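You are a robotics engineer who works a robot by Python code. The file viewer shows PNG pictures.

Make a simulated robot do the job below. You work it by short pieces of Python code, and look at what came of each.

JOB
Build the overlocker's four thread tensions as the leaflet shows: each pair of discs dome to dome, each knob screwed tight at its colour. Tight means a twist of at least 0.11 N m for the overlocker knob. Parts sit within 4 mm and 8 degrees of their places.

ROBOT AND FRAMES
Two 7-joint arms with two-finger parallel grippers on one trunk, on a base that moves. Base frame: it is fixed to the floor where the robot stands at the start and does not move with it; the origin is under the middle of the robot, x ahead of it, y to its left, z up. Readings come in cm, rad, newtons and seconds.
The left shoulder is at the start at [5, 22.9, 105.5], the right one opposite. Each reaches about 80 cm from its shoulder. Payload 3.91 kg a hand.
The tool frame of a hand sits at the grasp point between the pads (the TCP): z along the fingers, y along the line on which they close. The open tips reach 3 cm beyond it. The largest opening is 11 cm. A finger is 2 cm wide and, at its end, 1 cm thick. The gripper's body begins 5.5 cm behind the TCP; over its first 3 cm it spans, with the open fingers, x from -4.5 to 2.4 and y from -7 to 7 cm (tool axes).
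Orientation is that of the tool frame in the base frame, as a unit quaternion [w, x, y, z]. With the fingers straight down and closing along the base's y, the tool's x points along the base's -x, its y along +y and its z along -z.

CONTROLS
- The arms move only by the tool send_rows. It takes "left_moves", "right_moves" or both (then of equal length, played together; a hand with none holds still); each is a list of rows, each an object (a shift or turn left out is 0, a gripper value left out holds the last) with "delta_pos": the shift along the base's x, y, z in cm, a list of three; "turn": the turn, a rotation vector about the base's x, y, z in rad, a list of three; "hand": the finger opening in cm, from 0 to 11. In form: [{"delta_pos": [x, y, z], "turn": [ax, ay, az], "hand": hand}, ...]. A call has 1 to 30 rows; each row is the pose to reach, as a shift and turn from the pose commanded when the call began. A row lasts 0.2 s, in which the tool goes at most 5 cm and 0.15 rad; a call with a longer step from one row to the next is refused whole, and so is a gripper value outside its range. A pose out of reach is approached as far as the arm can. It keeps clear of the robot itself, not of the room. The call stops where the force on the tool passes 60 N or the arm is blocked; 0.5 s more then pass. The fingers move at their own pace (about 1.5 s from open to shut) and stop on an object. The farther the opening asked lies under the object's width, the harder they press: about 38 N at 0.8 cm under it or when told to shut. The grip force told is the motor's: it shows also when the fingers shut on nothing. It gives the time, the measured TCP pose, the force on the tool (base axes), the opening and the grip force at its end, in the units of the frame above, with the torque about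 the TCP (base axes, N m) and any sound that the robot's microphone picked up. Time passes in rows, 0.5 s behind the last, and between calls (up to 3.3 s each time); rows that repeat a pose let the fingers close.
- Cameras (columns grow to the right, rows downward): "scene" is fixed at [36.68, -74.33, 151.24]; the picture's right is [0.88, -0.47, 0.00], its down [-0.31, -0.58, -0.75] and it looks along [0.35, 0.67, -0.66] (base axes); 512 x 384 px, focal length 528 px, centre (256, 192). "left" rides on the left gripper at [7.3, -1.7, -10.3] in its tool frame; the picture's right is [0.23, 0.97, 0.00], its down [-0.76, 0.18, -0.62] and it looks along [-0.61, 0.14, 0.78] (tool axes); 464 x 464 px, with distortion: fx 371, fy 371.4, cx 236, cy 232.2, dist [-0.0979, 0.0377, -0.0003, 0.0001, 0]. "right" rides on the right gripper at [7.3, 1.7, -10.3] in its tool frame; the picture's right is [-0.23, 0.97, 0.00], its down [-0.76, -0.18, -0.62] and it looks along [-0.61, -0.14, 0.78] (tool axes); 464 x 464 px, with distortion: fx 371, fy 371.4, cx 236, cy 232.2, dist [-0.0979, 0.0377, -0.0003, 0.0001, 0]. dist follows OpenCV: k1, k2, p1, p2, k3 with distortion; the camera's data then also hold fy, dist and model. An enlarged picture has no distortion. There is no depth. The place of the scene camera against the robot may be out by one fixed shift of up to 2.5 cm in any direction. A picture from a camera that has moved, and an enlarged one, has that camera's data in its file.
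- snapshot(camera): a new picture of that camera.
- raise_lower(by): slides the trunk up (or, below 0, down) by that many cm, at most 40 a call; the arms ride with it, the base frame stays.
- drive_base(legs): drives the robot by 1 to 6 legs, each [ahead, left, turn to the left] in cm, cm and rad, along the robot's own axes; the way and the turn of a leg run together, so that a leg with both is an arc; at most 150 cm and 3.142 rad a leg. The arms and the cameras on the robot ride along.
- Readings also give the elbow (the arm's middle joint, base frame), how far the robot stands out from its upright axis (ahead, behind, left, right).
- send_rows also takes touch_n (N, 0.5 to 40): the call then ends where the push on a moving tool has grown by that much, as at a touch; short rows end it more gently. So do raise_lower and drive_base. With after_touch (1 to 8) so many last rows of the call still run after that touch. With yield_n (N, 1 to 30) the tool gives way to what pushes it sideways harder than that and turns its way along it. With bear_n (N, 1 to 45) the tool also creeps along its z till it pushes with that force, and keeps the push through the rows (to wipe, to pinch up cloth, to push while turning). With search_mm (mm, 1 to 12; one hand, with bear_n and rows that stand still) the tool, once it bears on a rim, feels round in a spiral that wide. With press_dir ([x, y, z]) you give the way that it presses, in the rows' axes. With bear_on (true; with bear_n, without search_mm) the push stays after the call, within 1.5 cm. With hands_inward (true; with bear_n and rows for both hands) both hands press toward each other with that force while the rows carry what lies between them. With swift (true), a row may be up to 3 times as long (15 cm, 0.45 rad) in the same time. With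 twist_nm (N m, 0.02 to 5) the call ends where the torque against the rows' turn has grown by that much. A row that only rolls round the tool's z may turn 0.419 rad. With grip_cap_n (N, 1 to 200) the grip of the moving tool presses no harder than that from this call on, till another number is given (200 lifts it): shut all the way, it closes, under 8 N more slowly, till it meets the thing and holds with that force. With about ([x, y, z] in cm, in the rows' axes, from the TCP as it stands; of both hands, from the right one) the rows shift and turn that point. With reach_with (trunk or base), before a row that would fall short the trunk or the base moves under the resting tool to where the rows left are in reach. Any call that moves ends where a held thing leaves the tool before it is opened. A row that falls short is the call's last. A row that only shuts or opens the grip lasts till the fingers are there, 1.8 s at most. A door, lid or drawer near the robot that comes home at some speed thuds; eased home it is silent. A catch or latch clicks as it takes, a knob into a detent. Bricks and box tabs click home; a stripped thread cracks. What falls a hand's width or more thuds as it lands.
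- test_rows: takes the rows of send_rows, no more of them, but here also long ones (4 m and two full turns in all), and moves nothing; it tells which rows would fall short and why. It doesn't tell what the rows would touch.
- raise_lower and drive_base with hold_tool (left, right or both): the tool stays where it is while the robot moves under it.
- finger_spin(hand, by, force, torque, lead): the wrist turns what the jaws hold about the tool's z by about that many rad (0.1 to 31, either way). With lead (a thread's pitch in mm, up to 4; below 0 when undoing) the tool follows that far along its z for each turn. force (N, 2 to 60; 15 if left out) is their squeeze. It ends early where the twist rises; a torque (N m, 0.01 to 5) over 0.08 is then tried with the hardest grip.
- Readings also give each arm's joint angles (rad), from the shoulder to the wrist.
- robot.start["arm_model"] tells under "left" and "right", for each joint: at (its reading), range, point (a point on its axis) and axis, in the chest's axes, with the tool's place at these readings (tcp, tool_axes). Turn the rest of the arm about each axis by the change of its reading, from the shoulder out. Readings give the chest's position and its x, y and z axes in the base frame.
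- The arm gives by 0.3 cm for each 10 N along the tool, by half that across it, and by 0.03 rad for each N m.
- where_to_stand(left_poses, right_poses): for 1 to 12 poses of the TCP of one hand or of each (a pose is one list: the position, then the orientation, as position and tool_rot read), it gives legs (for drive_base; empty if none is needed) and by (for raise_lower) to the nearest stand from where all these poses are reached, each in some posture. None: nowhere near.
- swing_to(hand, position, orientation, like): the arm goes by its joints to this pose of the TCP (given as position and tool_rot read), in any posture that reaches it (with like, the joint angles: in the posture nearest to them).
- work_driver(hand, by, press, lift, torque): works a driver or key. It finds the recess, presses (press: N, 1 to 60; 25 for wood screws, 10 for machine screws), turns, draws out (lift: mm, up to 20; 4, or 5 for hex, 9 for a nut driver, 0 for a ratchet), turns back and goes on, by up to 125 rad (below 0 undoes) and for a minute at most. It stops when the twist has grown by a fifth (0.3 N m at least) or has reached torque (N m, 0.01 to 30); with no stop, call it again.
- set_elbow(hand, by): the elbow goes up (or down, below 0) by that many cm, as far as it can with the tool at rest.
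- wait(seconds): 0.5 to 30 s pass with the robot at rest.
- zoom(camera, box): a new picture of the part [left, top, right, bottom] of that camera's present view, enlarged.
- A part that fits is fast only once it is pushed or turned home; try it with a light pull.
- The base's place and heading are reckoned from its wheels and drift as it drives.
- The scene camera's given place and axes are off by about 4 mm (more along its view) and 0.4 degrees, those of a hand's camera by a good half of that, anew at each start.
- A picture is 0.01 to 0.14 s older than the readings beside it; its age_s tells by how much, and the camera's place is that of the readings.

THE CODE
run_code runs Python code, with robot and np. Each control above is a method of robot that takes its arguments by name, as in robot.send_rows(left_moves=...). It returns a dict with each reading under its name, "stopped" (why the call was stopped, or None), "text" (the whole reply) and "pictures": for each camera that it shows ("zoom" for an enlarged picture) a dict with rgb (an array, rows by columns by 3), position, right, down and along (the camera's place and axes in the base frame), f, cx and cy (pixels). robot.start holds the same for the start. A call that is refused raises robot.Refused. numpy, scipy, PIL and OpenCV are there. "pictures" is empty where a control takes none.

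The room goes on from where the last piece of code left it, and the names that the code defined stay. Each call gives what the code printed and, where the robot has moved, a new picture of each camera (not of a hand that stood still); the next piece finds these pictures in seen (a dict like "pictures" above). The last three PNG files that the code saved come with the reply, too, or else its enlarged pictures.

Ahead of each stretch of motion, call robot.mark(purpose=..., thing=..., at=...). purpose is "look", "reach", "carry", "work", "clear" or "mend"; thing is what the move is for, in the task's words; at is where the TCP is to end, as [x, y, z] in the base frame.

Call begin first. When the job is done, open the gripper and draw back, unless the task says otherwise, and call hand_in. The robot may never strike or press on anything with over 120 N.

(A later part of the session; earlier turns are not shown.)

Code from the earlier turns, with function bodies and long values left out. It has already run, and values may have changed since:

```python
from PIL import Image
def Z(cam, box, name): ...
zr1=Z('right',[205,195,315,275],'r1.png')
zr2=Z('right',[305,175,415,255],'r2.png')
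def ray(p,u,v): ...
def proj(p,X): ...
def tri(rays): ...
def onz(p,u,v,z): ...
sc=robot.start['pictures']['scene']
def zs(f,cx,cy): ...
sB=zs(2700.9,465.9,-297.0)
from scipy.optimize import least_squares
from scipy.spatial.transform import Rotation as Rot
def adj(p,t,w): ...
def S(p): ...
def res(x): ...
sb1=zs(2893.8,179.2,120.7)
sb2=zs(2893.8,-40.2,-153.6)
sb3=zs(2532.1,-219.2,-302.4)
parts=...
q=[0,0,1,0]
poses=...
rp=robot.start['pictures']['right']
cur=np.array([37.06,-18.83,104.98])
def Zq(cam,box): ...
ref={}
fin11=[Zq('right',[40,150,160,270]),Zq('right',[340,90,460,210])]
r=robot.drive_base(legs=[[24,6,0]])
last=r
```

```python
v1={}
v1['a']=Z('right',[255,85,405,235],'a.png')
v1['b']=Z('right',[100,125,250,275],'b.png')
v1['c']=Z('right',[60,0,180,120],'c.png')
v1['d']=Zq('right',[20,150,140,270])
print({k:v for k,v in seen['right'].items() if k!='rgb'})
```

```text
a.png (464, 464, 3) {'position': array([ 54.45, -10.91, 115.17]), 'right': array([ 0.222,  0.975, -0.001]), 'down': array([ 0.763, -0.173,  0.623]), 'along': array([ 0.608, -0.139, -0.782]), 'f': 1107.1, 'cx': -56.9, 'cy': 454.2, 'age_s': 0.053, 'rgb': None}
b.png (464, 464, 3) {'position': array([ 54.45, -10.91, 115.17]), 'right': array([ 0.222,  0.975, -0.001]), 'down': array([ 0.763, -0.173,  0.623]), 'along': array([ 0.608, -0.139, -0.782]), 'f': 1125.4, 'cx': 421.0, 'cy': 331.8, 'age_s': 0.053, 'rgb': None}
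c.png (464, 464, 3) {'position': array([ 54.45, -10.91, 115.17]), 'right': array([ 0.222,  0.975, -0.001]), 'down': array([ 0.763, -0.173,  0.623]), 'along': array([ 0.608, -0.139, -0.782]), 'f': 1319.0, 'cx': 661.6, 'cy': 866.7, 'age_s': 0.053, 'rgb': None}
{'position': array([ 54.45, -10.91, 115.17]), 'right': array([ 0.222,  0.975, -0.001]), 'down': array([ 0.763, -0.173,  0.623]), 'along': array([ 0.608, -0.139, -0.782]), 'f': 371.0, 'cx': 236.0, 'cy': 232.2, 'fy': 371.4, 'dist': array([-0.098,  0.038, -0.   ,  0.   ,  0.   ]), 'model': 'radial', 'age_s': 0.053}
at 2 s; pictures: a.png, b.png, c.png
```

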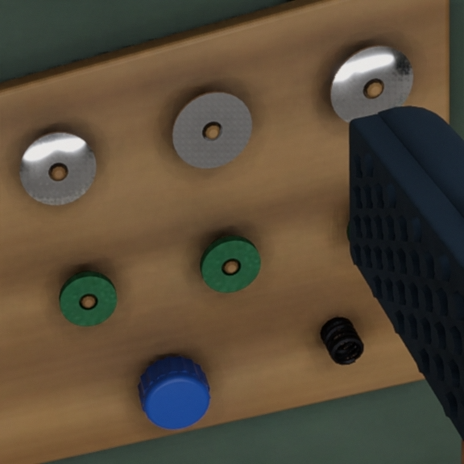

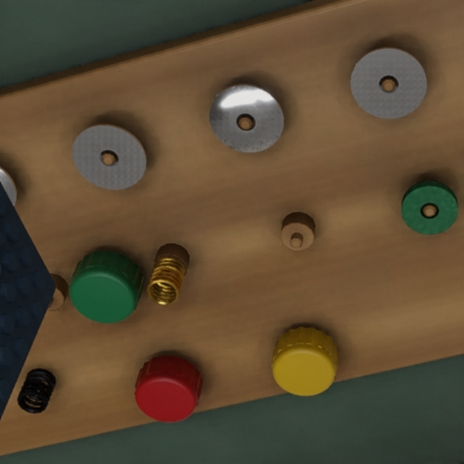

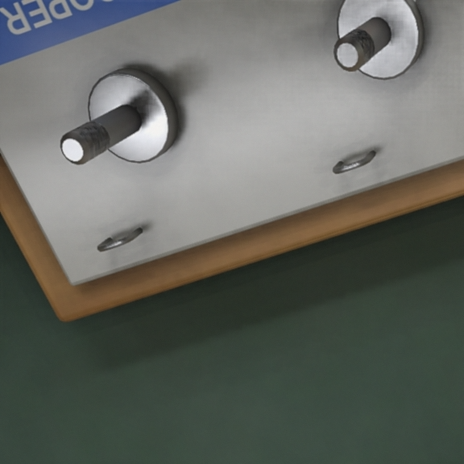

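```python
h1={'d0':('a',374,89),'d1':('a',212,131),'d2':('a',58.5,172),'w1':('a',231,267),'w2':('a',88,301),'d3':('b',389,85),'d4':('b',246,122),'d5':('b',109,158),'w3':('b',430,211),'p0':('b',296,241),
'kb':('a',176,402),'ky':('b',304,370),'kr':('b',167,396),'kg':('b',102,293),'sb0':('a',346,349),'sb1':('b',34,398),'sg0':('b',163,290)}
sall=dict(parts); sall.update({'kb':(sb1,426,144),'ky':(sb2,464,104),'kg':(sb2,444,290),'kr':(sb3,319,25),'sb0':(sb1,319,52),'sb1':(sb3,391,141),'sg0':(sb2,396,222),'sg1':(sb3,348,226)})
for k,(n,u,v) in h1.items():
    p,a,b=sall[k]
    X,e=tri([ray(v1[n],u,v),ray(S(p),a,b)]);print(k,X,round(e[0],3))
print(tri([ray(v1['c'],72,150),ray(zr1,124,342)]),tri([ray(v1['c'],72,150),ray(S(sB),319,140)]))
print(tri([ray(v1['c'],347,55),ray(zr1,351,294)]),tri([ray(v1['c'],347,55),ray(S(sB),232,18)]))
# finger corners in tool frame
def toolpose(r,h='right'):
    q=r[h+'_tool_rot']; return np.array(r[h+'_position'],float), Rot.from_quat([q[1],q[2],q[3],q[0]]).as_matrix()
def intool(p,r):
    P,R=toolpose(r); q={k:v for k,v in p.items() if k!='rgb'}
    q['position']=R.T@(np.array(p['position'])-P)
    for k in ('right','down','along'): q[k]=R.T@np.array(p[k])
    return q
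print(intool(seen['right'],last)); print(intool(robot.start['pictures']['right'],robot.start))
def ony(p,u,v,y):
    o,d=ray(p,u,v); return o+d*(y-o[1])/d[1]
for p,u,v,y in [(fin11[0],229,127,-5.5),(fin11[0],301,262,-5.5),(fin11[1],113,136,5.5),(fin11[1],114,306,5.5)]:
    print(ony(intool(p,robot.start),u,v,y))
```

```text
d0 [69.961 -0.442 80.394] 0.055
d1 [70.274 -5.557 80.357] 0.021
d2 [ 70.586 -10.662  80.268] 0.047
w1 [75.402 -5.286 80.415] 0.043
w2 [ 75.73  -10.409  80.337] 0.024
d3 [ 70.904 -15.804  80.256] 0.042
d4 [ 71.18  -20.962  80.222] 0.042
d5 [ 71.47  -26.141  80.209] 0.039
w3 [ 76.057 -15.538  80.29 ] 0.062
p0 [ 76.32  -20.701  80.256] 0.012
kb [80.621 -7.767 80.758] 0.041
ky [ 82.032 -22.038  80.792] 0.01
kr [ 82.22  -27.95   80.711] 0.003
kg [ 76.703 -28.45   80.785] 0.042
sb0 [79.666 -1.406 80.775] 0.035
sb1 [ 81.277 -33.446  80.529] 0.018
sg0 [ 76.607 -25.83   81.457] 0.013
(array([ 56.949, -23.672,  85.434]), [np.float64(0.006503960013551858), np.float64(0.006503960013547719)]) (array([ 56.884, -23.606,  85.571]), [np.float64(0.05624658106441182), np.float64(0.0562465810644111)])
(array([ 56.628, -17.669,  85.452]), [np.float64(0.006368759910358701), np.float64(0.0063687599103510704)]) (array([ 56.566, -17.638,  85.555]), [np.float64(0.058290508500755754), np.float64(0.05829050850074875)])
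{'position': array([  7.316,   1.729, -10.175]), 'right': array([-0.229,  0.973,  0.001]), 'down': array([-0.763, -0.179, -0.622]), 'along': array([-0.605, -0.144,  0.783]), 'f': 371.0, 'cx': 236.0, 'cy': 232.2, 'fy': 371.4, 'dist': array([-0.098,  0.038, -0.   ,  0.   ,  0.   ]), 'model': 'radial', 'age_s': 0.053}
{'position': array([  7.117,   1.674, -10.25 ]), 'right': array([-0.23 ,  0.973,  0.   ]), 'down': array([-0.762, -0.18 , -0.623]), 'along': array([-0.606, -0.143,  0.782]), 'f': 371.0, 'cx': 236.0, 'cy': 232.2, 'fy': 371.4, 'dist': array([-0.098,  0.038, -0.   ,  0.   ,  0.   ]), 'model': 'radial', 'age_s': 0.033}
[ 0.997 -5.5    2.585]
[-0.837 -5.5    2.561]
[0.558 5.5   3.57 ]
[-1.542  5.5    3.582]
at 2 s; pictures: none, as the robot has not moved
```

```python
import cv2
cmd=np.array([61.78,-12.58,105.0]); cyaw=0.007; chand=11.0
log=[]
def path_rows(pts,vmax=4.0,round_=0.35,nmin=2):
    # pts: list of points from the present commanded place; rounded corners, eased ends
    P=[np.array(p,float) for p in pts]
    dense=[P[0]]
    for i in range(1,len(P)-1):
        a,b,c=P[i-1],P[i],P[i+1]
        la,lc=np.linalg.norm(b-a),np.linalg.norm(c-b)
        p0=b+(a-b)*min(0.5,round_ if i==1 else 0.5); p1=b+(c-b)*min(0.5,round_ if i==len(P)-2 else 0.5)
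        for t in np.linspace(0,1,12): dense.append((1-t)**2*p0+2*t*(1-t)*b+t*t*p1)
    dense.append(P[-1]); dense=np.array(dense)
    s=np.r_[0,np.cumsum(np.linalg.norm(np.diff(dense,axis=0),axis=1))]
    n=max(nmin,int(np.ceil(s[-1]*1.5/vmax)))
    t=np.arange(1,n+1)/n; u=(3*t**2-2*t**3)*s[-1]
    return np.array([np.interp(u,s,dense[:,k]) for k in range(3)]).T
def send(P,hands=None,yaws=None,show=True,**kw):
    global cmd,cyaw,chand,last
    rows=[]
    for i,p in enumerate(P):
        row={'delta_pos':[float(x) for x in np.array(p)-cmd]}
        if yaws is not None: row['turn']=[0,0,float(yaws[i]-cyaw)]
        if hands is not None and hands[i] is not None: row['hand']=float(hands[i]); chand=hands[i]
        rows.append(row)
    r=robot.send_rows(right_moves=rows,**kw)
    last=r
    if r['stopped']:
        print('STOPPED',r['stopped']); cmd=np.array(r['right_position'],float)
    else:
        cmd=np.array(P[-1],float)
        if yaws is not None: cyaw=yaws[-1]
    log.append((cmd.copy(),cyaw,r))
    if show: brief(r)
    return r
def brief(r):
    P,R=toolpose(r)
    print('t',r['t'],'cmd',cmd,'pos',P,'zax',R[:,2],'yaw %.3f'%np.arctan2(-R[1,0],-R[0,0]),'F',r['right_contact_force'],'T',r['right_wrist_torque'],'w',r['right_gripper_width'],'gf',r['right_finger_force'])
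    for l in r['text'].split('\n'):
        if not l.startswith(('t:','left_','right_','trunk','robot x','stands','chest')): print('  >',l)
robot.mark(purpose='reach',thing='dome-up disc for the green tension',at=[70.6,-10.7,84])
P=path_rows([cmd,[70.6,-10.66,97],[70.6,-10.66,89.5]])
r=send(P,hands=[3.6]*len(P))
print(r['text'])
```

```text
t 4.1 cmd [ 70.6  -10.66  89.5 ] pos [ 70.67 -10.55  89.59] zax [ 0.004  0.    -1.   ] yaw 0.008 F [-0.5, -0.2, 0.4] T [-0.03, 0.0, -0.01] w 3.56 gf 0.0
  > right joints allow a turn about the tool's z of: [5.061, -0.873]
t: 4.1
left_position: [77.51, 30.84, 98.77]
left_tool_rot: [0.0, -0.004, 1.0, 0.0]
left_contact_force: [0.2, -0.1, -0.1]
left_wrist_torque: [0.0, 0.01, 0.0]
left_gripper_width: 11.01
left_finger_force: 0.0
left_joint angles: [1.52, 0.654, -1.089, 1.381, 1.436, -2.004, 0.688]
left_elbow: [54.95, 46.55, 105.22]
right_position: [70.67, -10.55, 89.59]
right_tool_rot: [0.002, -0.004, 1.0, 0.0]
right_contact_force: [-0.5, -0.2, 0.4]
right_wrist_torque: [-0.03, 0.0, -0.01]
right_gripper_width: 3.56
right_finger_force: 0.0
right_joint angles: [1.621, 0.726, -1.546, 1.78, -1.524, 1.618, -2.086]
right_elbow: [54.28, -35.95, 106.63]
right joints allow a turn about the tool's z of: [5.061, -0.873]
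trunk travel left (down, up): [-27.5, 22.8]
robot x, y, heading: [24.46, 6.09, 0.007]
stands out: [57.9, 29.5, 47.6, 48.1]
chest position: [24.63, 6.18, 105.83]
chest axes: [[1.0, 0.0063, 0.0], [-0.0063, 1.0, 0.0], [0.0, 0.0, 1.0]]
at 4 s; pictures: scene, right
```

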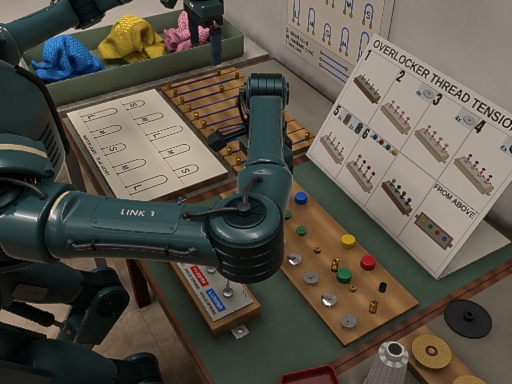

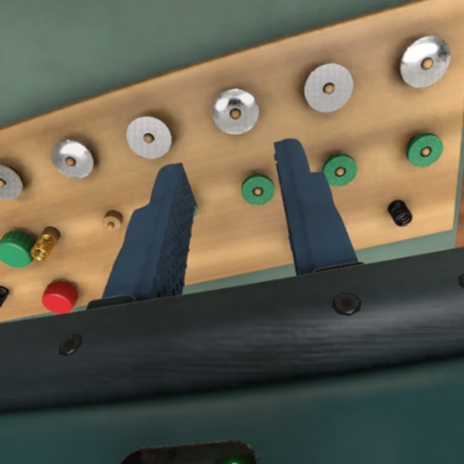

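```python
r2=last
v2={}
v2['f']=Z('right',[150,80,330,260],'a.png')
v2['l']=Zq('right',[0,100,180,280])
v2['r']=Zq('right',[284,20,464,200])
v2['m']=Zq('right',[195,70,275,150])
v2['fl']=Z('right',[140,150,220,230],'b.png')
v2['fr']=Z('right',[250,125,330,205],'c.png')
v2['full']=seen['right']
```

```text
a.png (464, 464, 3) {'position': array([63.36, -8.79, 99.96]), 'right': array([0.22 , 0.976, 0.002]), 'down': array([ 0.762, -0.172,  0.624]), 'along': array([ 0.61 , -0.136, -0.781]), 'f': 936.6, 'cx': 221.5, 'cy': 392.7, 'age_s': 0.039, 'rgb': None}
b.png (464, 464, 3) {'position': array([63.36, -8.79, 99.96]), 'right': array([0.22 , 0.976, 0.002]), 'down': array([ 0.762, -0.172,  0.624]), 'along': array([ 0.61 , -0.136, -0.781]), 'f': 2123.5, 'cx': 555.4, 'cy': 475.7, 'age_s': 0.039, 'rgb': None}
c.png (464, 464, 3) {'position': array([63.36, -8.79, 99.96]), 'right': array([0.22 , 0.976, 0.002]), 'down': array([ 0.762, -0.172,  0.624]), 'along': array([ 0.61 , -0.136, -0.781]), 'f': 2114.4, 'cx': -79.5, 'cy': 618.7, 'age_s': 0.039, 'rgb': None}
at 4 s; pictures: a.png, b.png, c.png
```

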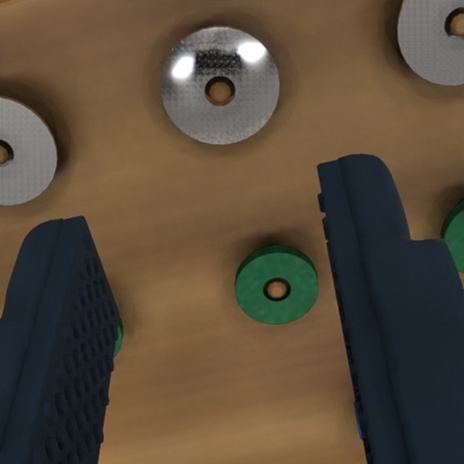

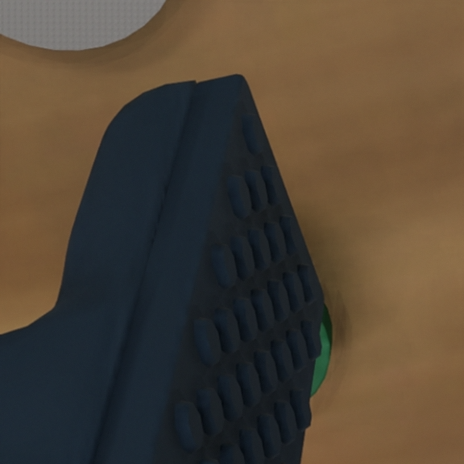

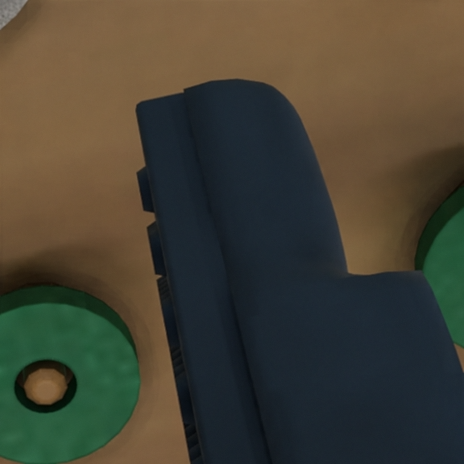

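```python
Image.fromarray(v2['m']['rgb']).save('a.png')
Image.fromarray(v2['l']['rgb']).save('b.png')
Image.fromarray(v2['r']['rgb']).save('c.png')
for k in 'mlr': print({a:b for a,b in v2[k].items() if a in('f','cx','cy')})
```

```text
{'f': 2083.1, 'cx': 237.5, 'cy': 926.9}
{'f': 902.7, 'cx': 600.6, 'cy': 339.5}
{'f': 893.7, 'cx': -116.0, 'cy': 540.3}
at 4 s; pictures: a.png, b.png, c.png
```

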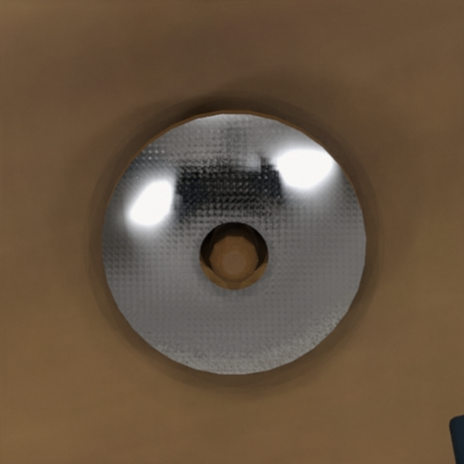

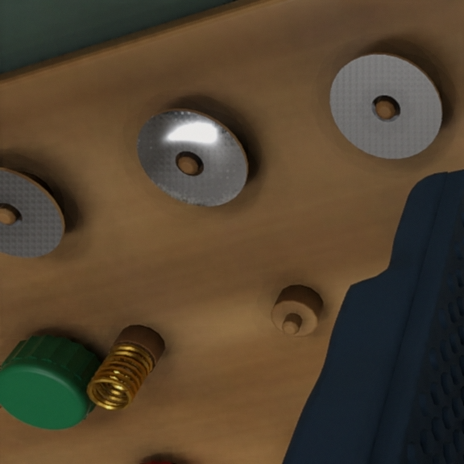

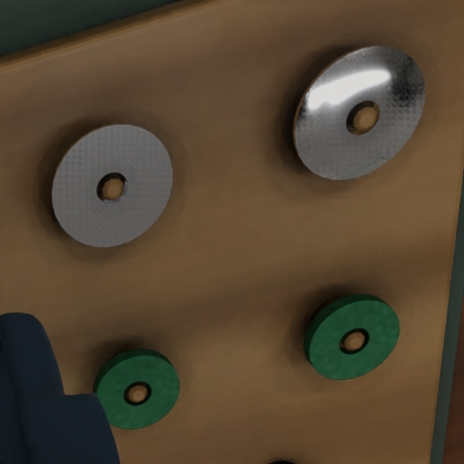

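```python
from scipy.ndimage import map_coordinates, gaussian_filter
def projN(p,X):
    d=np.atleast_2d(X)-p['position']; z=d@p['along']
    return np.c_[p['cx']+p['f']*(d@p['right'])/z, p['cy']+p['f']*(d@p['down'])/z]
def chan(p,kind):
    a=p['rgb'].astype(float)
    if kind=='grey': c=(a[...,2]+5)/(a[...,0]+5)
    elif kind=='green': c=(a[...,1]-a[...,0])/(a[...,1]+a[...,0]+20)
    elif kind=='lum': c=np.log(a.mean(2)+15)
    elif kind=='dark': c=-np.log(a.mean(2)+15)
    return gaussian_filter(c,0.8)
def fitcirc(p,C,r,kind='grey',band=0.25,angs=None,fixr=False,it=3,draw=None,sign=-1):
    # horizontal circle at height C[2]; edge where channel falls outward
    c=chan(p,kind) if isinstance(kind,str) else kind
    H,W=c.shape; C=np.array(C,float)
    if angs is None: angs=np.linspace(0,2*np.pi,90,endpoint=False)
    for k in range(it):
        b=band/(1+1.2*k); rs=np.linspace(r-b,r+b,61); pts=[];pix=[]
        for a in angs:
            e=np.array([np.cos(a),np.sin(a),0]); uv=projN(p,C+rs[:,None]*e)-0.5
            if uv.min()<1 or uv[:,0].max()>W-2 or uv[:,1].max()>H-2: continue
            pr=map_coordinates(c,[uv[:,1],uv[:,0]],order=1); g=np.gradient(pr)*(-sign)*-1 if sign==-1 else np.gradient(pr)
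            g=-np.gradient(pr) if sign==-1 else np.abs(np.gradient(pr)) if sign==0 else np.gradient(pr)
            i=np.argmax(g)
            if i<2 or i>58: continue
            w=np.clip(g[max(0,i-6):i+7]-0.5*g[i],0,None); ri=(w*rs[max(0,i-6):i+7]).sum()/w.sum()
            pts.append(C+ri*e)
        pts=np.array(pts)
        f=lambda x:np.linalg.norm(pts[:,:2]-x[:2],axis=1)-(r if fixr else x[2])
        s=least_squares(f,np.r_[C[:2],r],loss='cauchy',f_scale=0.012)
        C[:2]=s.x[:2]
        if not fixr: r=s.x[2]
    e=f(s.x); good=np.abs(e)<0.025
    if draw is not None:
        for q,gd in zip(projN(p,pts),good): cv2.circle(draw,(int(q[0]),int(q[1])),1,(0,255,0) if gd else (255,0,0),-1)
        q=proj(p,C); cv2.drawMarker(draw,(int(q[0]),int(q[1])),(255,0,255),cv2.MARKER_CROSS,8,1)
    return dict(C=C,r=r,n=int(good.sum()),rms=float(np.sqrt(np.mean(e[good]**2))),uv=proj(p,C))
def nrm(p,uv): return np.array([(uv[0]-p['cx'])/p['f'],(uv[1]-p['cy'])/p['f']])
def zoom_at(X,half,cam='right'):
    p=seen[cam] if cam in seen else None
    p=curcam
    d=np.array(X)-p['position']; z=d@p['along']; x=d@p['right']/z; y=d@p['down']/z
    r2_=x*x+y*y; k=1-0.0979*r2_+0.0377*r2_**2
    u=236+371*x*k; v=232.2+371.4*y*k; h=max(half*371/z,20)
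    h=min(h,231); u=np.clip(u,h,464-h); v=np.clip(v,h,464-h)
    return Zq('right',[int(round(u-h)),int(round(v-h)),int(round(u-h))+int(2*h),int(round(v-h))+int(2*h)])
curcam=seen['right']
D={'d0':[69.96,-0.44,80.1],'d1':[70.27,-5.56,80.1],'d2':[70.59,-10.66,80.1],'d3':[70.9,-15.8,80.1],'d4':[71.18,-20.96,80.1],'d5':[71.47,-26.14,80.1]}
obs=[] # view, name, normalised xy, sigma, apparent radius/depth
ims=[]
for k in ['d0','d1','d2','d3','d4']:
    p=zoom_at(D[k],2.0); im=p['rgb'].copy()
    f=fitcirc(p,D[k],1.28,band=0.4,draw=im); print(2,k,f); ims.append(im)
    obs.append((2,k,nrm(p,f['uv']),0.0004,f['r']/((f['C']-p['position'])@p['along'])))
for n,ks in (('a',['d0','d1','d2']),('b',['d3','d4','d5'])):
    p=v1[n]; im=p['rgb'].copy()
    for k in ks:
        f=fitcirc(p,D[k],1.28,band=0.4,draw=im); print(1,k,f)
        obs.append((1,k,nrm(p,f['uv']),0.0005,f['r']/((f['C']-p['position'])@p['along'])))
    ims.append(im)
Image.fromarray(np.vstack([np.hstack(ims[:3]),np.hstack(ims[3:6])])).save('a.png')
```

```text
2 d0 {'C': array([70.082, -0.216, 80.1  ]), 'r': np.float64(1.276457451128974), 'n': 90, 'rms': 0.004354241906082602, 'uv': array([253.767, 243.97 ])}
2 d1 {'C': array([70.428, -5.289, 80.1  ]), 'r': np.float64(1.290637173589558), 'n': 90, 'rms': 0.00231528314600295, 'uv': array([262.79 , 251.417])}
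2 d2 {'C': array([ 70.655, -10.43 ,  80.1  ]), 'r': np.float64(1.2813651537867088), 'n': 90, 'rms': 0.0036286740616509935, 'uv': array([262.784, 235.392])}
2 d3 {'C': array([ 71.005, -15.616,  80.1  ]), 'r': np.float64(1.2944536663803974), 'n': 90, 'rms': 0.0025552484002759773, 'uv': array([259.847, 243.186])}
2 d4 {'C': array([ 71.229, -20.688,  80.1  ]), 'r': np.float64(1.2827422643927233), 'n': 82, 'rms': 0.003675891630085048, 'uv': array([265.143, 238.409])}
code20:27: RuntimeWarning: invalid value encountered in scalar divide
  w=np.clip(g[max(0,i-6):i+7]-0.5*g[i],0,None); ri=(w*rs[max(0,i-6):i+7]).sum()/w.sum()
Traceback (most recent call last):
  File "code20", line 59, in <module>
    f=fitcirc(p,D[k],1.28,band=0.4,draw=im); print(1,k,f)
  File "code20", line 31, in fitcirc
    s=least_squares(f,np.r_[C[:2],r],loss='cauchy',f_scale=0.012)
ValueError: Residuals are not finite in the initial point.
at 4 s; pictures: 079_zoom.png, 080_zoom.png, 081_zoom.png
```

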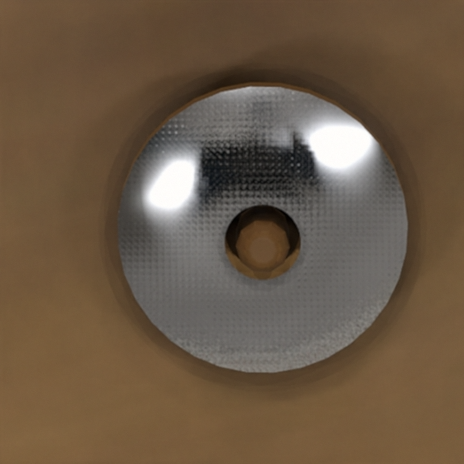

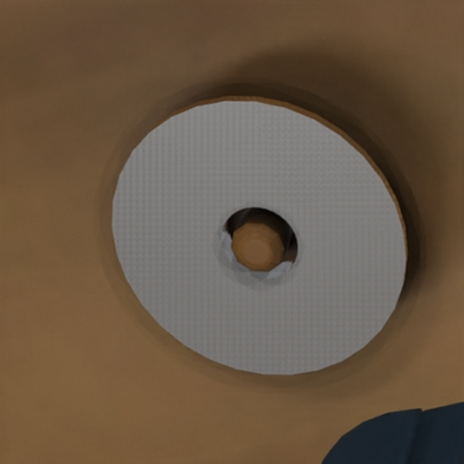

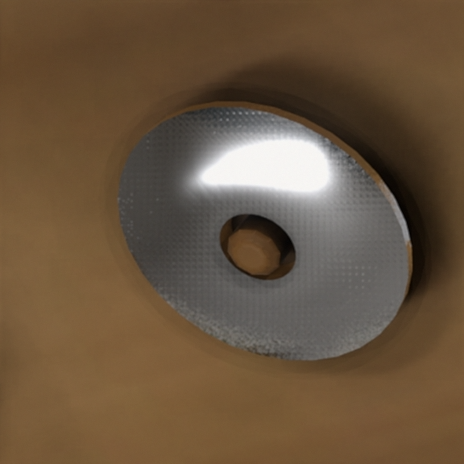

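```python
def fitcirc(p,C,r,kind='grey',band=0.25,angs=None,fixr=False,it=3,draw=None,sign=-1):
    c=chan(p,kind) if isinstance(kind,str) else kind
    H,W=c.shape; C=np.array(C,float)
    if angs is None: angs=np.linspace(0,2*np.pi,90,endpoint=False)
    for k in range(it):
        b=band/(1+1.2*k); rs=np.linspace(r-b,r+b,61); pts=[]
        for a in angs:
            e=np.array([np.cos(a),np.sin(a),0]); uv=projN(p,C+rs[:,None]*e)-0.5
            if uv.min()<1 or uv[:,0].max()>W-2 or uv[:,1].max()>H-2: continue
            pr=map_coordinates(c,[uv[:,1],uv[:,0]],order=1)
            g=-np.gradient(pr) if sign==-1 else np.abs(np.gradient(pr)) if sign==0 else np.gradient(pr)
            i=np.argmax(g)
            if i<2 or i>58 or g[i]<=1e-6: continue
            w=np.clip(g[max(0,i-6):i+7]-0.5*g[i],0,None); ri=(w*rs[max(0,i-6):i+7]).sum()/w.sum()
            pts.append(C+ri*e)
        pts=np.array(pts)
        f=lambda x:np.linalg.norm(pts[:,:2]-x[:2],axis=1)-(r if fixr else x[2])
        s=least_squares(f,np.r_[C[:2],r],loss='cauchy',f_scale=0.012)
        C[:2]=s.x[:2]
        if not fixr: r=s.x[2]
    e=f(s.x); good=np.abs(e)<0.025
    if draw is not None:
        for q,gd in zip(projN(p,pts),good): cv2.circle(draw,(int(q[0]),int(q[1])),1,(0,255,0) if gd else (255,0,0),-1)
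        q=proj(p,C); cv2.drawMarker(draw,(int(q[0]),int(q[1])),(255,0,255),cv2.MARKER_CROSS,8,1)
    return dict(C=C,r=round(float(r),4),n=int(good.sum()),rms=round(float(np.sqrt(np.mean(e[good]**2))),4),uv=proj(p,C))
for n,ks in (('a',['d0','d1','d2']),('b',['d3','d4','d5'])):
    p=v1[n]; im=p['rgb'].copy()
    for k in ks:
        f=fitcirc(p,D[k],1.28,band=0.4,draw=im); print(1,k,f)
        obs.append((1,k,nrm(p,f['uv']),0.0005,f['r']/((f['C']-p['position'])@p['along'])))
# manual features
for v,p,k,u,w_ in [(2,v2['l'],'p0',291,327),(1,v1['b'],'p0',296,241),(2,v2['r'],'w1',138,394),(1,v1['a'],'w1',231,267),(2,v2['f'],'w2',276,290),(1,v1['a'],'w2',88,301),(2,v2['r'],'w0',355,342),(1,v1['b'],'w3',430,211),
   (1,v1['c'],'tb',72,150),(1,v1['c'],'tr',347,55),(0,zr1,'tb',124,342),(0,zr1,'tr',351,294),(0,zr2,'tg',163,324),(0,zr2,'ty',407,271)]:
    obs.append((v,k,nrm(p,(u,w_)),0.0012,None))
def camR(p): return np.array([p['right'],p['down'],p['along']]).T
views={0:(robot.start,robot.start['pictures']['right'],0.25,0.004),1:(log and None,None),2:None}
r1_={'right_position':[61.8,-12.58,105.01],'right_tool_rot':[0.001,-0.004,1.0,0.0]}
views={0:(robot.start,robot.start['pictures']['right'],0.25),1:(r1_,v1['a'],0.06),2:(r2,v2['m'],0.06)}
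Cn=np.array([7.3,1.7,-10.3])
Rn=np.mean([toolpose(v[0])[1].T@camR(v[1]) for v in views.values()],0); u_,_,vt=np.linalg.svd(Rn); Rn=u_@vt; print(Rn)
fobs=[(nrm(fin11[0],(229,127)),-1,10.98,'n'),(nrm(fin11[0],(301,262)),-1,10.98,'f'),(nrm(fin11[1],(113,136)),1,10.98,'n'),(nrm(fin11[1],(114,306)),1,10.98,'f'),
 (nrm(v2['fl'],(243,74)),-1,3.58,'n'),(nrm(v2['fr'],(136,103)),1,3.58,'n')]
names=sorted({o[1] for o in obs})
init=dict(D); init.update({'p0':[76.3,-20.7,80.3],'w0':[75.1,-0.1,80.3],'w1':[75.4,-5.3,80.3],'w2':[75.7,-10.4,80.3],'w3':[76.05,-15.5,80.3],'tb':[56.9,-23.65,85.45],'tr':[56.6,-17.66,85.45],'tg':[56.25,-11.7,85.45],'ty':[55.9,-5.7,85.45]})
def group(k):
    if k[0]=='d': return 'up' if int(k[1])%2==0 else 'dn'
    if k[0] in 'wp': return 'pin'
    if k[0]=='t': return 'tip'
    if k[0]=='b': return 'boss'
G=['up','dn','pin','tip','boss']; G0=[79.95,80.15,80.3,85.45,81.9]
def BA():
    global names
    names=sorted({o[1] for o in obs}); vs=sorted(views)
    def unpack(x):
        ct=Cn+x[:3]; Rc=Rot.from_rotvec(x[3:6]).as_matrix()@Rn
        fin=x[6:10]; Rd=x[10]; gz=dict(zip(G,x[11:16])); i=16; V={}
        for v in vs:
            P,R=toolpose(views[v][0]); V[v]=(P+x[i:i+3],Rot.from_rotvec(x[i+3:i+6]).as_matrix()@R,x[i:i+6]); i+=6
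        X={k:np.r_[x[i+2*j:i+2*j+2],gz[group(k)]] for j,k in enumerate(names)}
        return ct,Rc,fin,Rd,gz,V,X
    def res(x):
        ct,Rc,fin,Rd,gz,V,X=unpack(x); r=list(x[:3]/0.15)+list(x[3:6]/0.003)
        for v in vs:
            P,R,d=V[v]; rd,pc,sg=views[v]
            r+=list(d[:3]/sg)+list(d[3:]/(0.002 if sg<0.1 else 0.004))
            r+=list((P+R@Cn-pc['position'])/(sg+0.02))
            r+=list(Rot.from_matrix(R@Rn@camR(pc).T).as_rotvec()/(0.002 if sg<0.1 else 0.004))
        for v,k,xy,sg,ra in obs:
            P,R,_=V[v]; q=Rc.T@(R.T@(X[k]-P)-ct); r+=list((q[:2]/q[2]-xy)/sg)
            if ra is not None and k[0]=='d': r.append((Rd/q[2]/ra-1)/0.003)
        for xy,s_,w,kd in fobs:
            q=Rc.T@(np.array([fin[0] if kd=='n' else -fin[0]+fin[3],s_*(w/2+fin[1]),fin[2]])-ct); r+=list((q[:2]/q[2]-xy)/0.0015)
        r+=[(fin[0]-0.95)/0.1,fin[1]/0.1,(fin[2]-3)/0.1,fin[3]/0.01]
        r+=list((x[11:16]-G0)/3)
        return np.array(r)
    x0=np.r_[np.zeros(6),1,0,3,0,1.28,G0,np.zeros(6*len(vs)),np.ravel([init[k][:2] for k in names])]
    s=least_squares(res,x0); out=unpack(s.x)
    cov=np.linalg.pinv(s.jac.T@s.jac); sd=np.sqrt(np.diag(cov))
    print('chi2',2*s.cost,len(s.fun)-len(s.x),'mount',s.x[:6],'sd',sd[:6]);print('fin',out[2],sd[6:10],'Rd',out[3],sd[10],'gz',{k:round(v,3) for k,v in out[4].items()},sd[11:16])
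    return out
ct,Rc,fin,Rd,gz,V,X=BA()
for v in V: print(v,V[v][0],V[v][2])
print(X)
```

```text
1 d0 {'C': array([70.055, -0.428, 80.1  ]), 'r': 1.283, 'n': 70, 'rms': 0.0117, 'uv': array([371.414,  86.561])}
1 d1 {'C': array([70.42 , -5.511, 80.1  ]), 'r': 1.2947, 'n': 90, 'rms': 0.0076, 'uv': array([212.097, 131.132])}
1 d2 {'C': array([ 70.623, -10.667,  80.1  ]), 'r': 1.293, 'n': 90, 'rms': 0.0099, 'uv': array([ 57.817, 169.528])}
1 d3 {'C': array([ 70.992, -15.828,  80.1  ]), 'r': 1.3007, 'n': 90, 'rms': 0.0067, 'uv': array([388.725,  84.151])}
1 d4 {'C': array([ 71.197, -20.938,  80.1  ]), 'r': 1.2919, 'n': 87, 'rms': 0.0108, 'uv': array([246.898, 119.427])}
1 d5 {'C': array([ 71.571, -26.179,  80.1  ]), 'r': 1.3042, 'n': 87, 'rms': 0.0097, 'uv': array([109.441, 158.051])}
[[-0.229 -0.762 -0.605]
 [ 0.973 -0.179 -0.143]
 [ 0.    -0.622  0.783]]
chi2 28.008715271087173 60 mount [-0.023  0.095 -0.022 -0.004  0.002 -0.002] sd [0.047 0.033 0.094 0.002 0.002 0.002]
fin [ 0.984  0.069  3.009 -0.   ] [0.013 0.022 0.085 0.01 ] Rd 1.3034316729594277 0.005566881501280776 gz {'up': np.float64(79.736), 'dn': np.float64(79.939), 'pin': np.float64(80.027), 'tip': np.float64(85.322), 'boss': np.float64(81.9)} [0.153 0.155 0.241 0.327 3.   ]
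0 [ 37.166 -18.92  104.98 ] [ 0.106 -0.09  -0.    -0.001 -0.001 -0.001]
1 [ 61.768 -12.567 104.949] [-0.032  0.013 -0.061  0.     0.001 -0.   ]
2 [ 70.707 -10.501  89.638] [0.037 0.049 0.048 0.001 0.    0.   ]
{'d0': array([70.185,  0.029, 79.736]), 'd1': array([70.46 , -5.173, 79.939]), 'd2': array([ 70.756, -10.363,  79.736]), 'd3': array([ 71.029, -15.557,  79.939]), 'd4': array([ 71.328, -20.759,  79.736]), 'd5': array([ 71.606, -25.935,  79.939]), 'p0': array([ 76.478, -20.445,  80.027]), 'tb': array([ 56.937, -23.489,  85.322]), 'tg': array([ 56.254, -11.459,  85.322]), 'tr': array([ 56.612, -17.47 ,  85.322]), 'ty': array([55.915, -5.45 , 85.322]), 'w0': array([75.399,  0.338, 80.027]), 'w1': array([75.673, -4.876, 80.027]), 'w2': array([ 75.943, -10.099,  80.027]), 'w3': array([ 76.257, -15.263,  80.027])}
at 4 s; pictures: none, as the robot has not moved
```

```python
def Rtool():
    P,R=toolpose(last); R2=camR(curcam)@Rn.T
    return Rot.from_matrix([R,R2]).mean().as_matrix()
def tcam(p):
    R=Rtool(); q=dict(p); q['position']=R@ct; M=R@Rc
    q['right'],q['down'],q['along']=M[:,0],M[:,1],M[:,2]; return q
def look():
    global curcam
    curcam=last['pictures']['right'] if last['pictures'] and 'right' in last['pictures'] else robot.snapshot(camera='right')['pictures']['right']
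def zrel(Xr,half):
    p=tcam(curcam); d=np.array(Xr)-p['position']; z=d@p['along']; x=d@p['right']/z; y=d@p['down']/z
    r2_=x*x+y*y; k=1-0.0979*r2_+0.0377*r2_**2
    u=236+371*x*k; v=232.2+371.4*y*k; h=min(max(half*371/z,30),231); u=np.clip(u,h,464-h); v=np.clip(v,h,464-h)
    a,b=int(round(u-h)),int(round(v-h)); n=int(2*h)
    return tcam(Zq('right',[a,b,min(a+n,464),min(b+n,464)]))
def scale_to(p,f,r0):
    return p['position']+(f['C']-p['position'])*r0/f['r']
off=V[2][0]-cmd   # true minus commanded
print('off',off)
tgt=np.r_[X['d2'][:2],82.4]-off-[0.012,0,0]
P=path_rows([cmd,tgt],vmax=3.0)
r=send(P,hands=[3.3]*len(P))
look()
p=zrel([0,0,-2.65],2.2); im=p['rgb'].copy()
f=fitcirc(p,[0,0,-2.65],1.3,band=0.3,draw=im); print(f,scale_to(p,f,1.3))
Image.fromarray(im).save('a.png')
```

```text
off [0.107 0.159 0.138]
t 5.3 cmd [ 70.637 -10.522  82.262] pos [ 70.66 -10.45  82.24] zax [ 0.002  0.    -1.   ] yaw 0.008 F [0.0, -0.1, -0.1] T [-0.03, -0.02, 0.0] w 3.25 gf 0.0
  > right joints allow a turn about the tool's z of: [5.061, -0.873]
{'C': array([ 0.077,  0.082, -2.65 ]), 'r': 1.3158, 'n': 86, 'rms': 0.0057, 'uv': array([240.364, 239.389])} [-0.012  0.101 -2.494]
at 5 s; pictures: scene, right, a.png
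```

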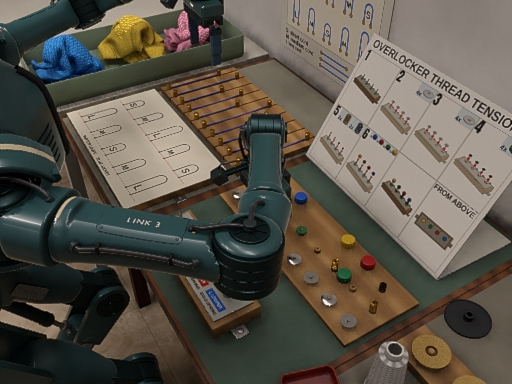

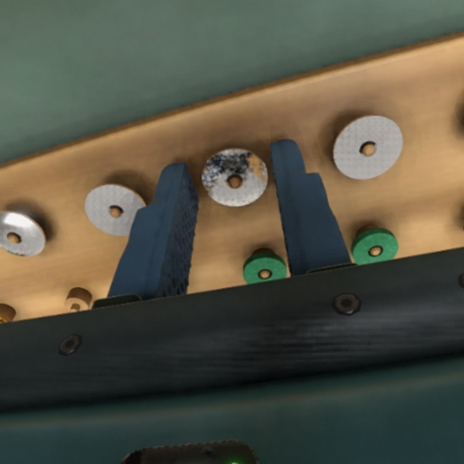

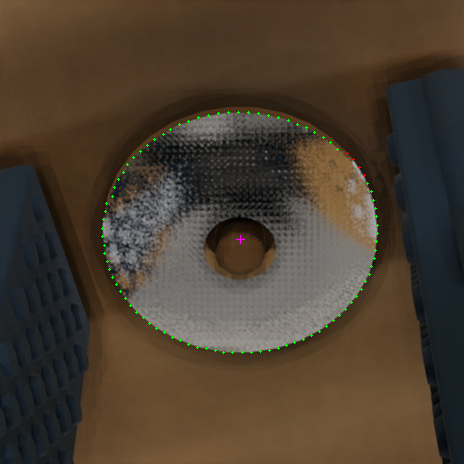

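```python
def addview(v,items):
    views[v]=(last,{k:x for k,x in curcam.items() if k!='rgb'},0.06)
    P,_=toolpose(last)
    for k in items:
        c=X[k]-P; p=zrel(c,2.0); f=fitcirc(p,c,1.3,band=0.35); print(k,f,scale_to(p,f,1.3))
        obs.append((v,k,nrm(p,f['uv']),0.0004,f['r']/((f['C']-p['position'])@p['along'])))
addview(3,['d1','d2','d3','d4'])
ct,Rc,fin,Rd,gz,V,X=BA()
for v in V: print(v,V[v][0],V[v][2])
print('off',V[3][0]-cmd, X['d2'],X['tg'])
```

```text
d1 {'C': array([-0.312,  5.274, -2.301]), 'r': 1.2954, 'n': 90, 'rms': 0.0022, 'uv': array([227.366, 224.561])} [-0.287  5.287 -2.346]
d2 {'C': array([-0.007,  0.098, -2.504]), 'r': 1.3007, 'n': 86, 'rms': 0.0048, 'uv': array([231.596, 225.641])} [-0.011  0.099 -2.497]
d3 {'C': array([ 0.264, -5.081, -2.301]), 'r': 1.2967, 'n': 72, 'rms': 0.0034, 'uv': array([234.586, 221.619])} [ 0.284 -5.098 -2.333]
d4 {'C': array([  0.564, -10.276,  -2.504]), 'r': 1.2909, 'n': 55, 'rms': 0.0071, 'uv': array([ 88.204, 225.325])} [  0.62  -10.361  -2.594]
chi2 37.57007179731598 78 mount [-0.043  0.099 -0.029 -0.004  0.003 -0.002] sd [0.044 0.029 0.094 0.001 0.002 0.002]
fin [ 0.983  0.07   3.012 -0.   ] [0.013 0.022 0.085 0.01 ] Rd 1.3038412049834576 0.00397874797843756 gz {'up': np.float64(79.694), 'dn': np.float64(79.887), 'pin': np.float64(79.989), 'tip': np.float64(85.313), 'boss': np.float64(81.9)} [0.119 0.119 0.224 0.327 3.   ]
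0 [ 37.166 -18.92  104.987] [ 0.106 -0.09   0.007 -0.001 -0.001 -0.001]
1 [ 61.757 -12.56  104.95 ] [-0.043  0.02  -0.06   0.     0.001  0.   ]
2 [ 70.674 -10.489  89.62 ] [0.004 0.061 0.03  0.001 0.001 0.   ]
3 [ 70.696 -10.447  82.249] [ 0.036  0.003  0.009 -0.001 -0.001  0.   ]
off [ 0.059  0.075 -0.013] [ 70.717 -10.355  79.694] [ 56.214 -11.466  85.313]
at 5 s; pictures: 087_zoom.png, 088_zoom.png, 089_zoom.png
```

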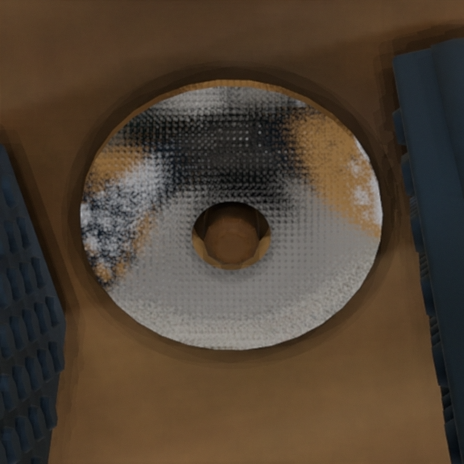

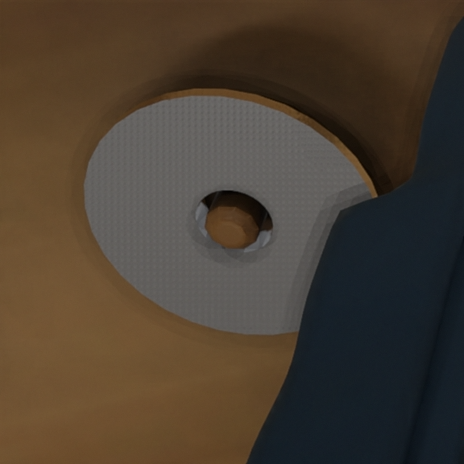

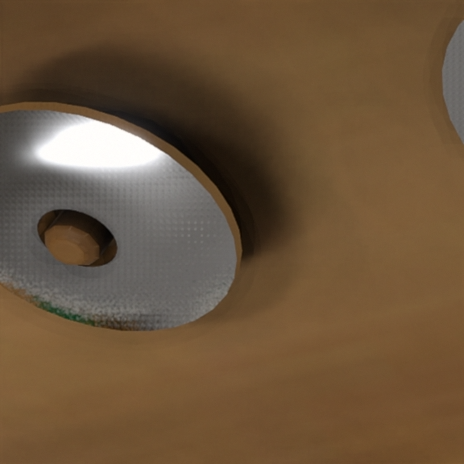

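```python
t=cmd+[0,0.09,0.08]
r=send([t,t],hands=[3.0,0],grip_cap_n=15)
look()
p=zrel([0,0,-2.6],2.2); im=p['rgb'].copy()
f=fitcirc(p,[0,0,-2.6],1.3,band=0.3,draw=im); print(f,scale_to(p,f,1.303))
Image.fromarray(im).save('a.png')
```

```text
t 6.2 cmd [ 70.637 -10.432  82.342] pos [ 70.59 -10.21  82.39] zax [ 0.004  0.    -1.   ] yaw 0.008 F [-1.0, 0.3, 0.5] T [0.01, -0.01, 0.01] w 2.54 gf 13.0
  > right joints allow a turn about the tool's z of: [5.061, -0.873]
{'C': array([ 0.064, -0.009, -2.6  ]), 'r': 1.305, 'n': 67, 'rms': 0.0067, 'uv': array([234.603, 238.378])} [ 0.053 -0.006 -2.58 ]
at 6 s; pictures: scene, right, a.png
```

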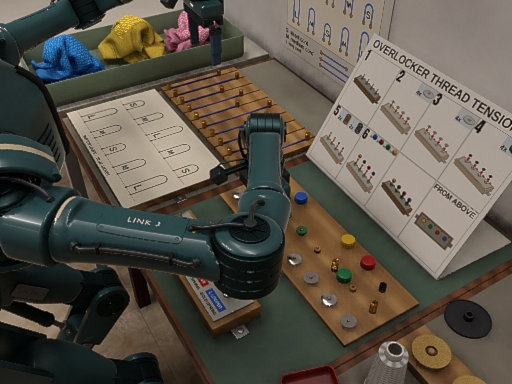

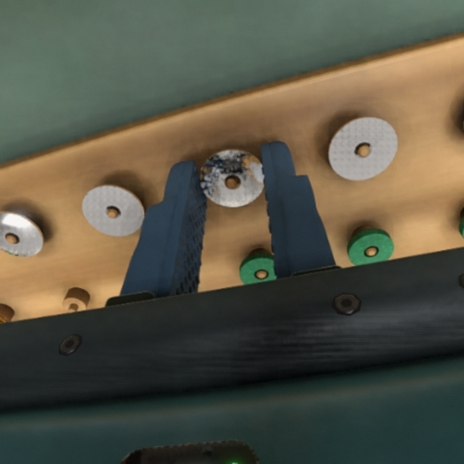

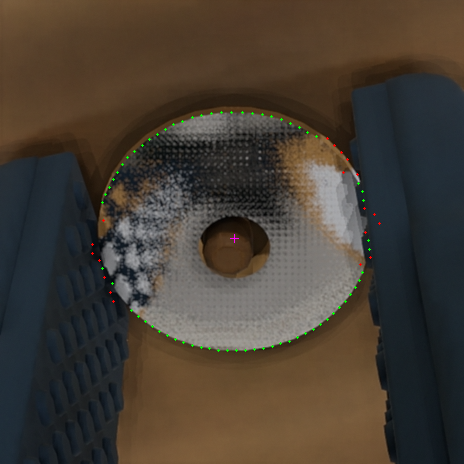

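```python
robot.mark(purpose='carry',thing='dome-up disc onto the green post',at=[56.15,-11.5,84.6])
hov=np.array([56.214-0.05-0.06,-11.466-0.075,90.9])
P=path_rows([cmd,cmd+[0,0,8.0],hov+[3,0,1.0],hov],vmax=4.0)
print(P)
r=send(P)
look()
p=zrel([0,0,-4],3.2); im=p['rgb'].copy()
f=fitcirc(p,[0.05,0,-2.6],1.3,band=0.2,draw=im); print(f,scale_to(p,f,1.303))
Image.fromarray(im).save('a.png')
pa=zrel([-0.35,6,-7],2.5);Image.fromarray(pa['rgb']).save('b.png')
pb=zrel([0.35,-6,-7],2.5);Image.fromarray(pb['rgb']).save('c.png')
pm=p
```

```text
[[ 70.637 -10.432  83.081]
 [ 70.637 -10.432  85.06 ]
 [ 70.6   -10.436  87.923]
 [ 68.362 -10.651  90.259]
 [ 64.917 -10.982  91.114]
 [ 61.558 -11.294  91.513]
 [ 58.707 -11.516  91.645]
 [ 56.805 -11.541  91.134]
 [ 56.104 -11.541  90.9  ]]
t 8.5 cmd [ 56.104 -11.541  90.9  ] pos [ 56.04 -11.54  90.87] zax [ 0.004  0.    -1.   ] yaw 0.008 F [0.3, -0.5, -0.5] T [0.0, -0.03, -0.01] w 2.54 gf 13.8
  > right joints allow a turn about the tool's z of: [4.712, -1.222]
{'C': array([ 0.142, -0.01 , -2.6  ]), 'r': 1.3376, 'n': 44, 'rms': 0.0121, 'uv': array([234.096, 297.663])} [-0.051  0.036 -2.266]
at 8 s; pictures: scene, right, a.png, b.png, c.png
```

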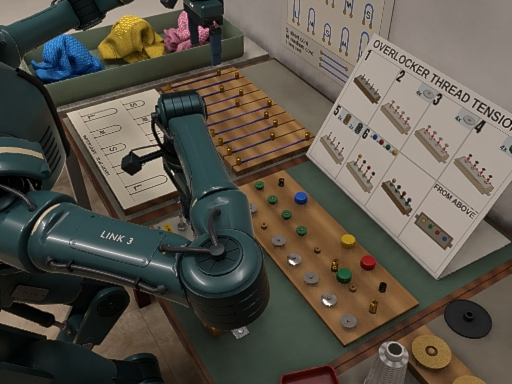

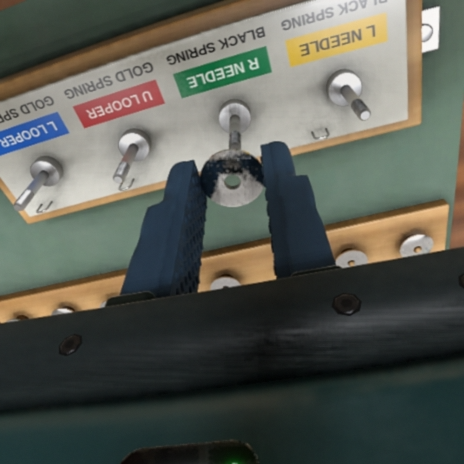

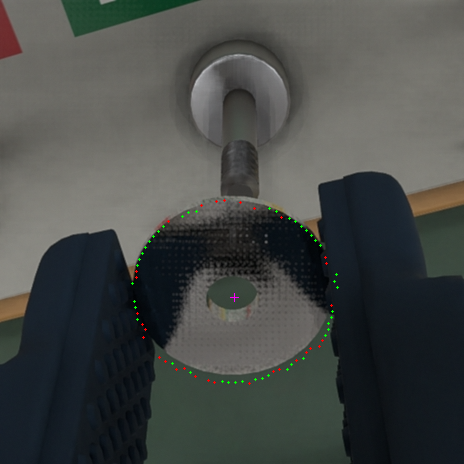

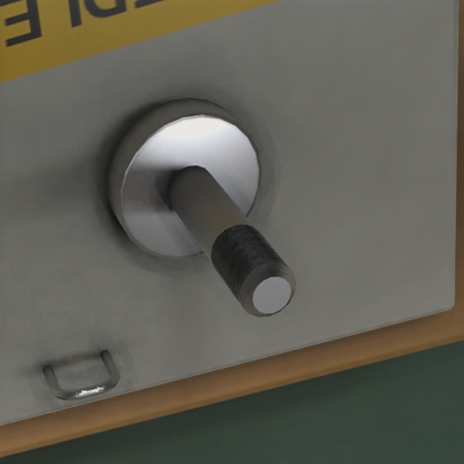

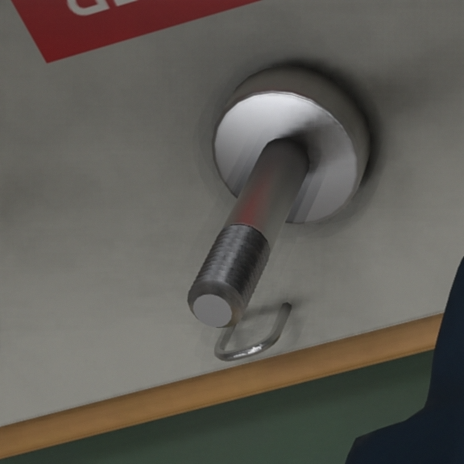

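```python
pd_=zrel([0.05,0,-2.6],1.7); Image.fromarray(pd_['rgb']).save('a.png')
im=pd_['rgb'].copy()
an=np.linspace(0,2*np.pi,120)
for q in projN(pd_,np.c_[0.053+1.303*np.cos(an),-0.006+1.303*np.sin(an),np.full(120,-2.58)]): cv2.circle(im,(int(q[0]),int(q[1])),1,(0,255,0),-1)
for q in projN(pd_,np.c_[0.053+0.33*np.cos(an),-0.006+0.33*np.sin(an),np.full(120,-2.38)]): cv2.circle(im,(int(q[0]),int(q[1])),0,(255,0,0),-1)
Image.fromarray(im).save('b.png')
pg=zrel([0,0,-7.5],2.2);Image.fromarray(pg['rgb']).save('c.png')
```

```text
at 8 s; pictures: a.png, b.png, c.png
```

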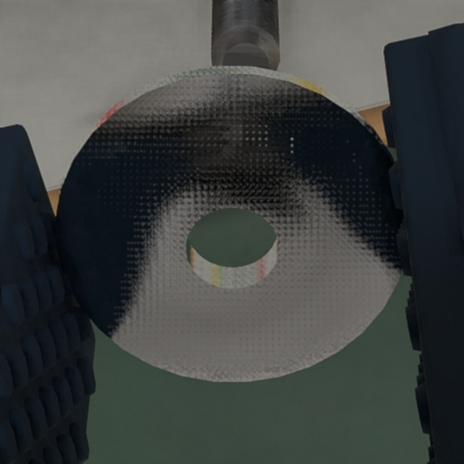

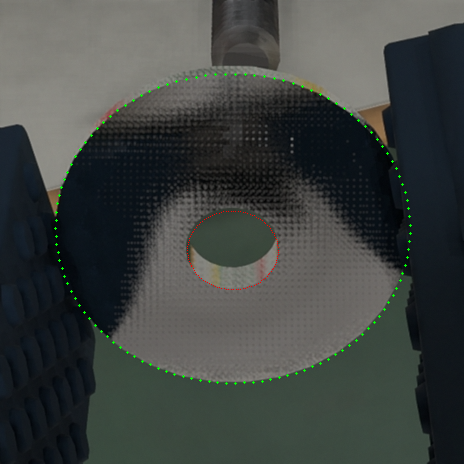

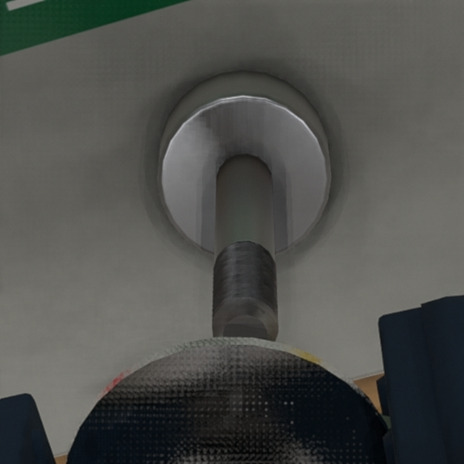

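```python
Pn,_=toolpose(last); res4={}; ims=[]
for k,nm in (('ty','by'),('tg','bg'),('tr','br'),('tb','bb')):
    c=X[k]-Pn; cb=c-[0,0,3.55]
    p=zrel((c+cb)/2,2.2); im=p['rgb'].copy()
    fb=fitcirc(p,cb,0.8,kind='lum',band=0.25,draw=im,sign=0); print(nm,fb)
    res4[nm]=(p,fb)
    if k!='tg':
        ft=fitcirc(p,c,0.19,kind='lum',band=0.13,draw=im); print(k,ft); res4[k]=(p,ft)
    ims.append(im)
Image.fromarray(np.vstack([np.hstack(ims[:2]),np.hstack(ims[2:])])).save('a.png')
```

```text
by {'C': array([-0.248,  6.057, -9.107]), 'r': 0.8503, 'n': 70, 'rms': 0.0067, 'uv': array([186.113, 176.846])}
ty {'C': array([-0.209,  6.087, -5.557]), 'r': 0.1997, 'n': 90, 'rms': 0.0015, 'uv': array([282.157, 301.724])}
bg {'C': array([ 0.089,  0.077, -9.107]), 'r': 0.8525, 'n': 70, 'rms': 0.0084, 'uv': array([233.819, 157.967])}
br {'C': array([ 0.423, -5.919, -9.107]), 'r': 0.8498, 'n': 69, 'rms': 0.0075, 'uv': array([274.322, 143.291])}
tr {'C': array([ 0.46 , -5.947, -5.557]), 'r': 0.1973, 'n': 80, 'rms': 0.0056, 'uv': array([189.03 , 318.937])}
bb {'C': array([  0.764, -11.935,  -9.107]), 'r': 0.8732, 'n': 61, 'rms': 0.0084, 'uv': array([263.355, 138.677])}
tb {'C': array([  0.802, -11.982,  -5.557]), 'r': 0.1999, 'n': 73, 'rms': 0.0047, 'uv': array([107.875, 326.694])}
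at 8 s; pictures: a.png
```

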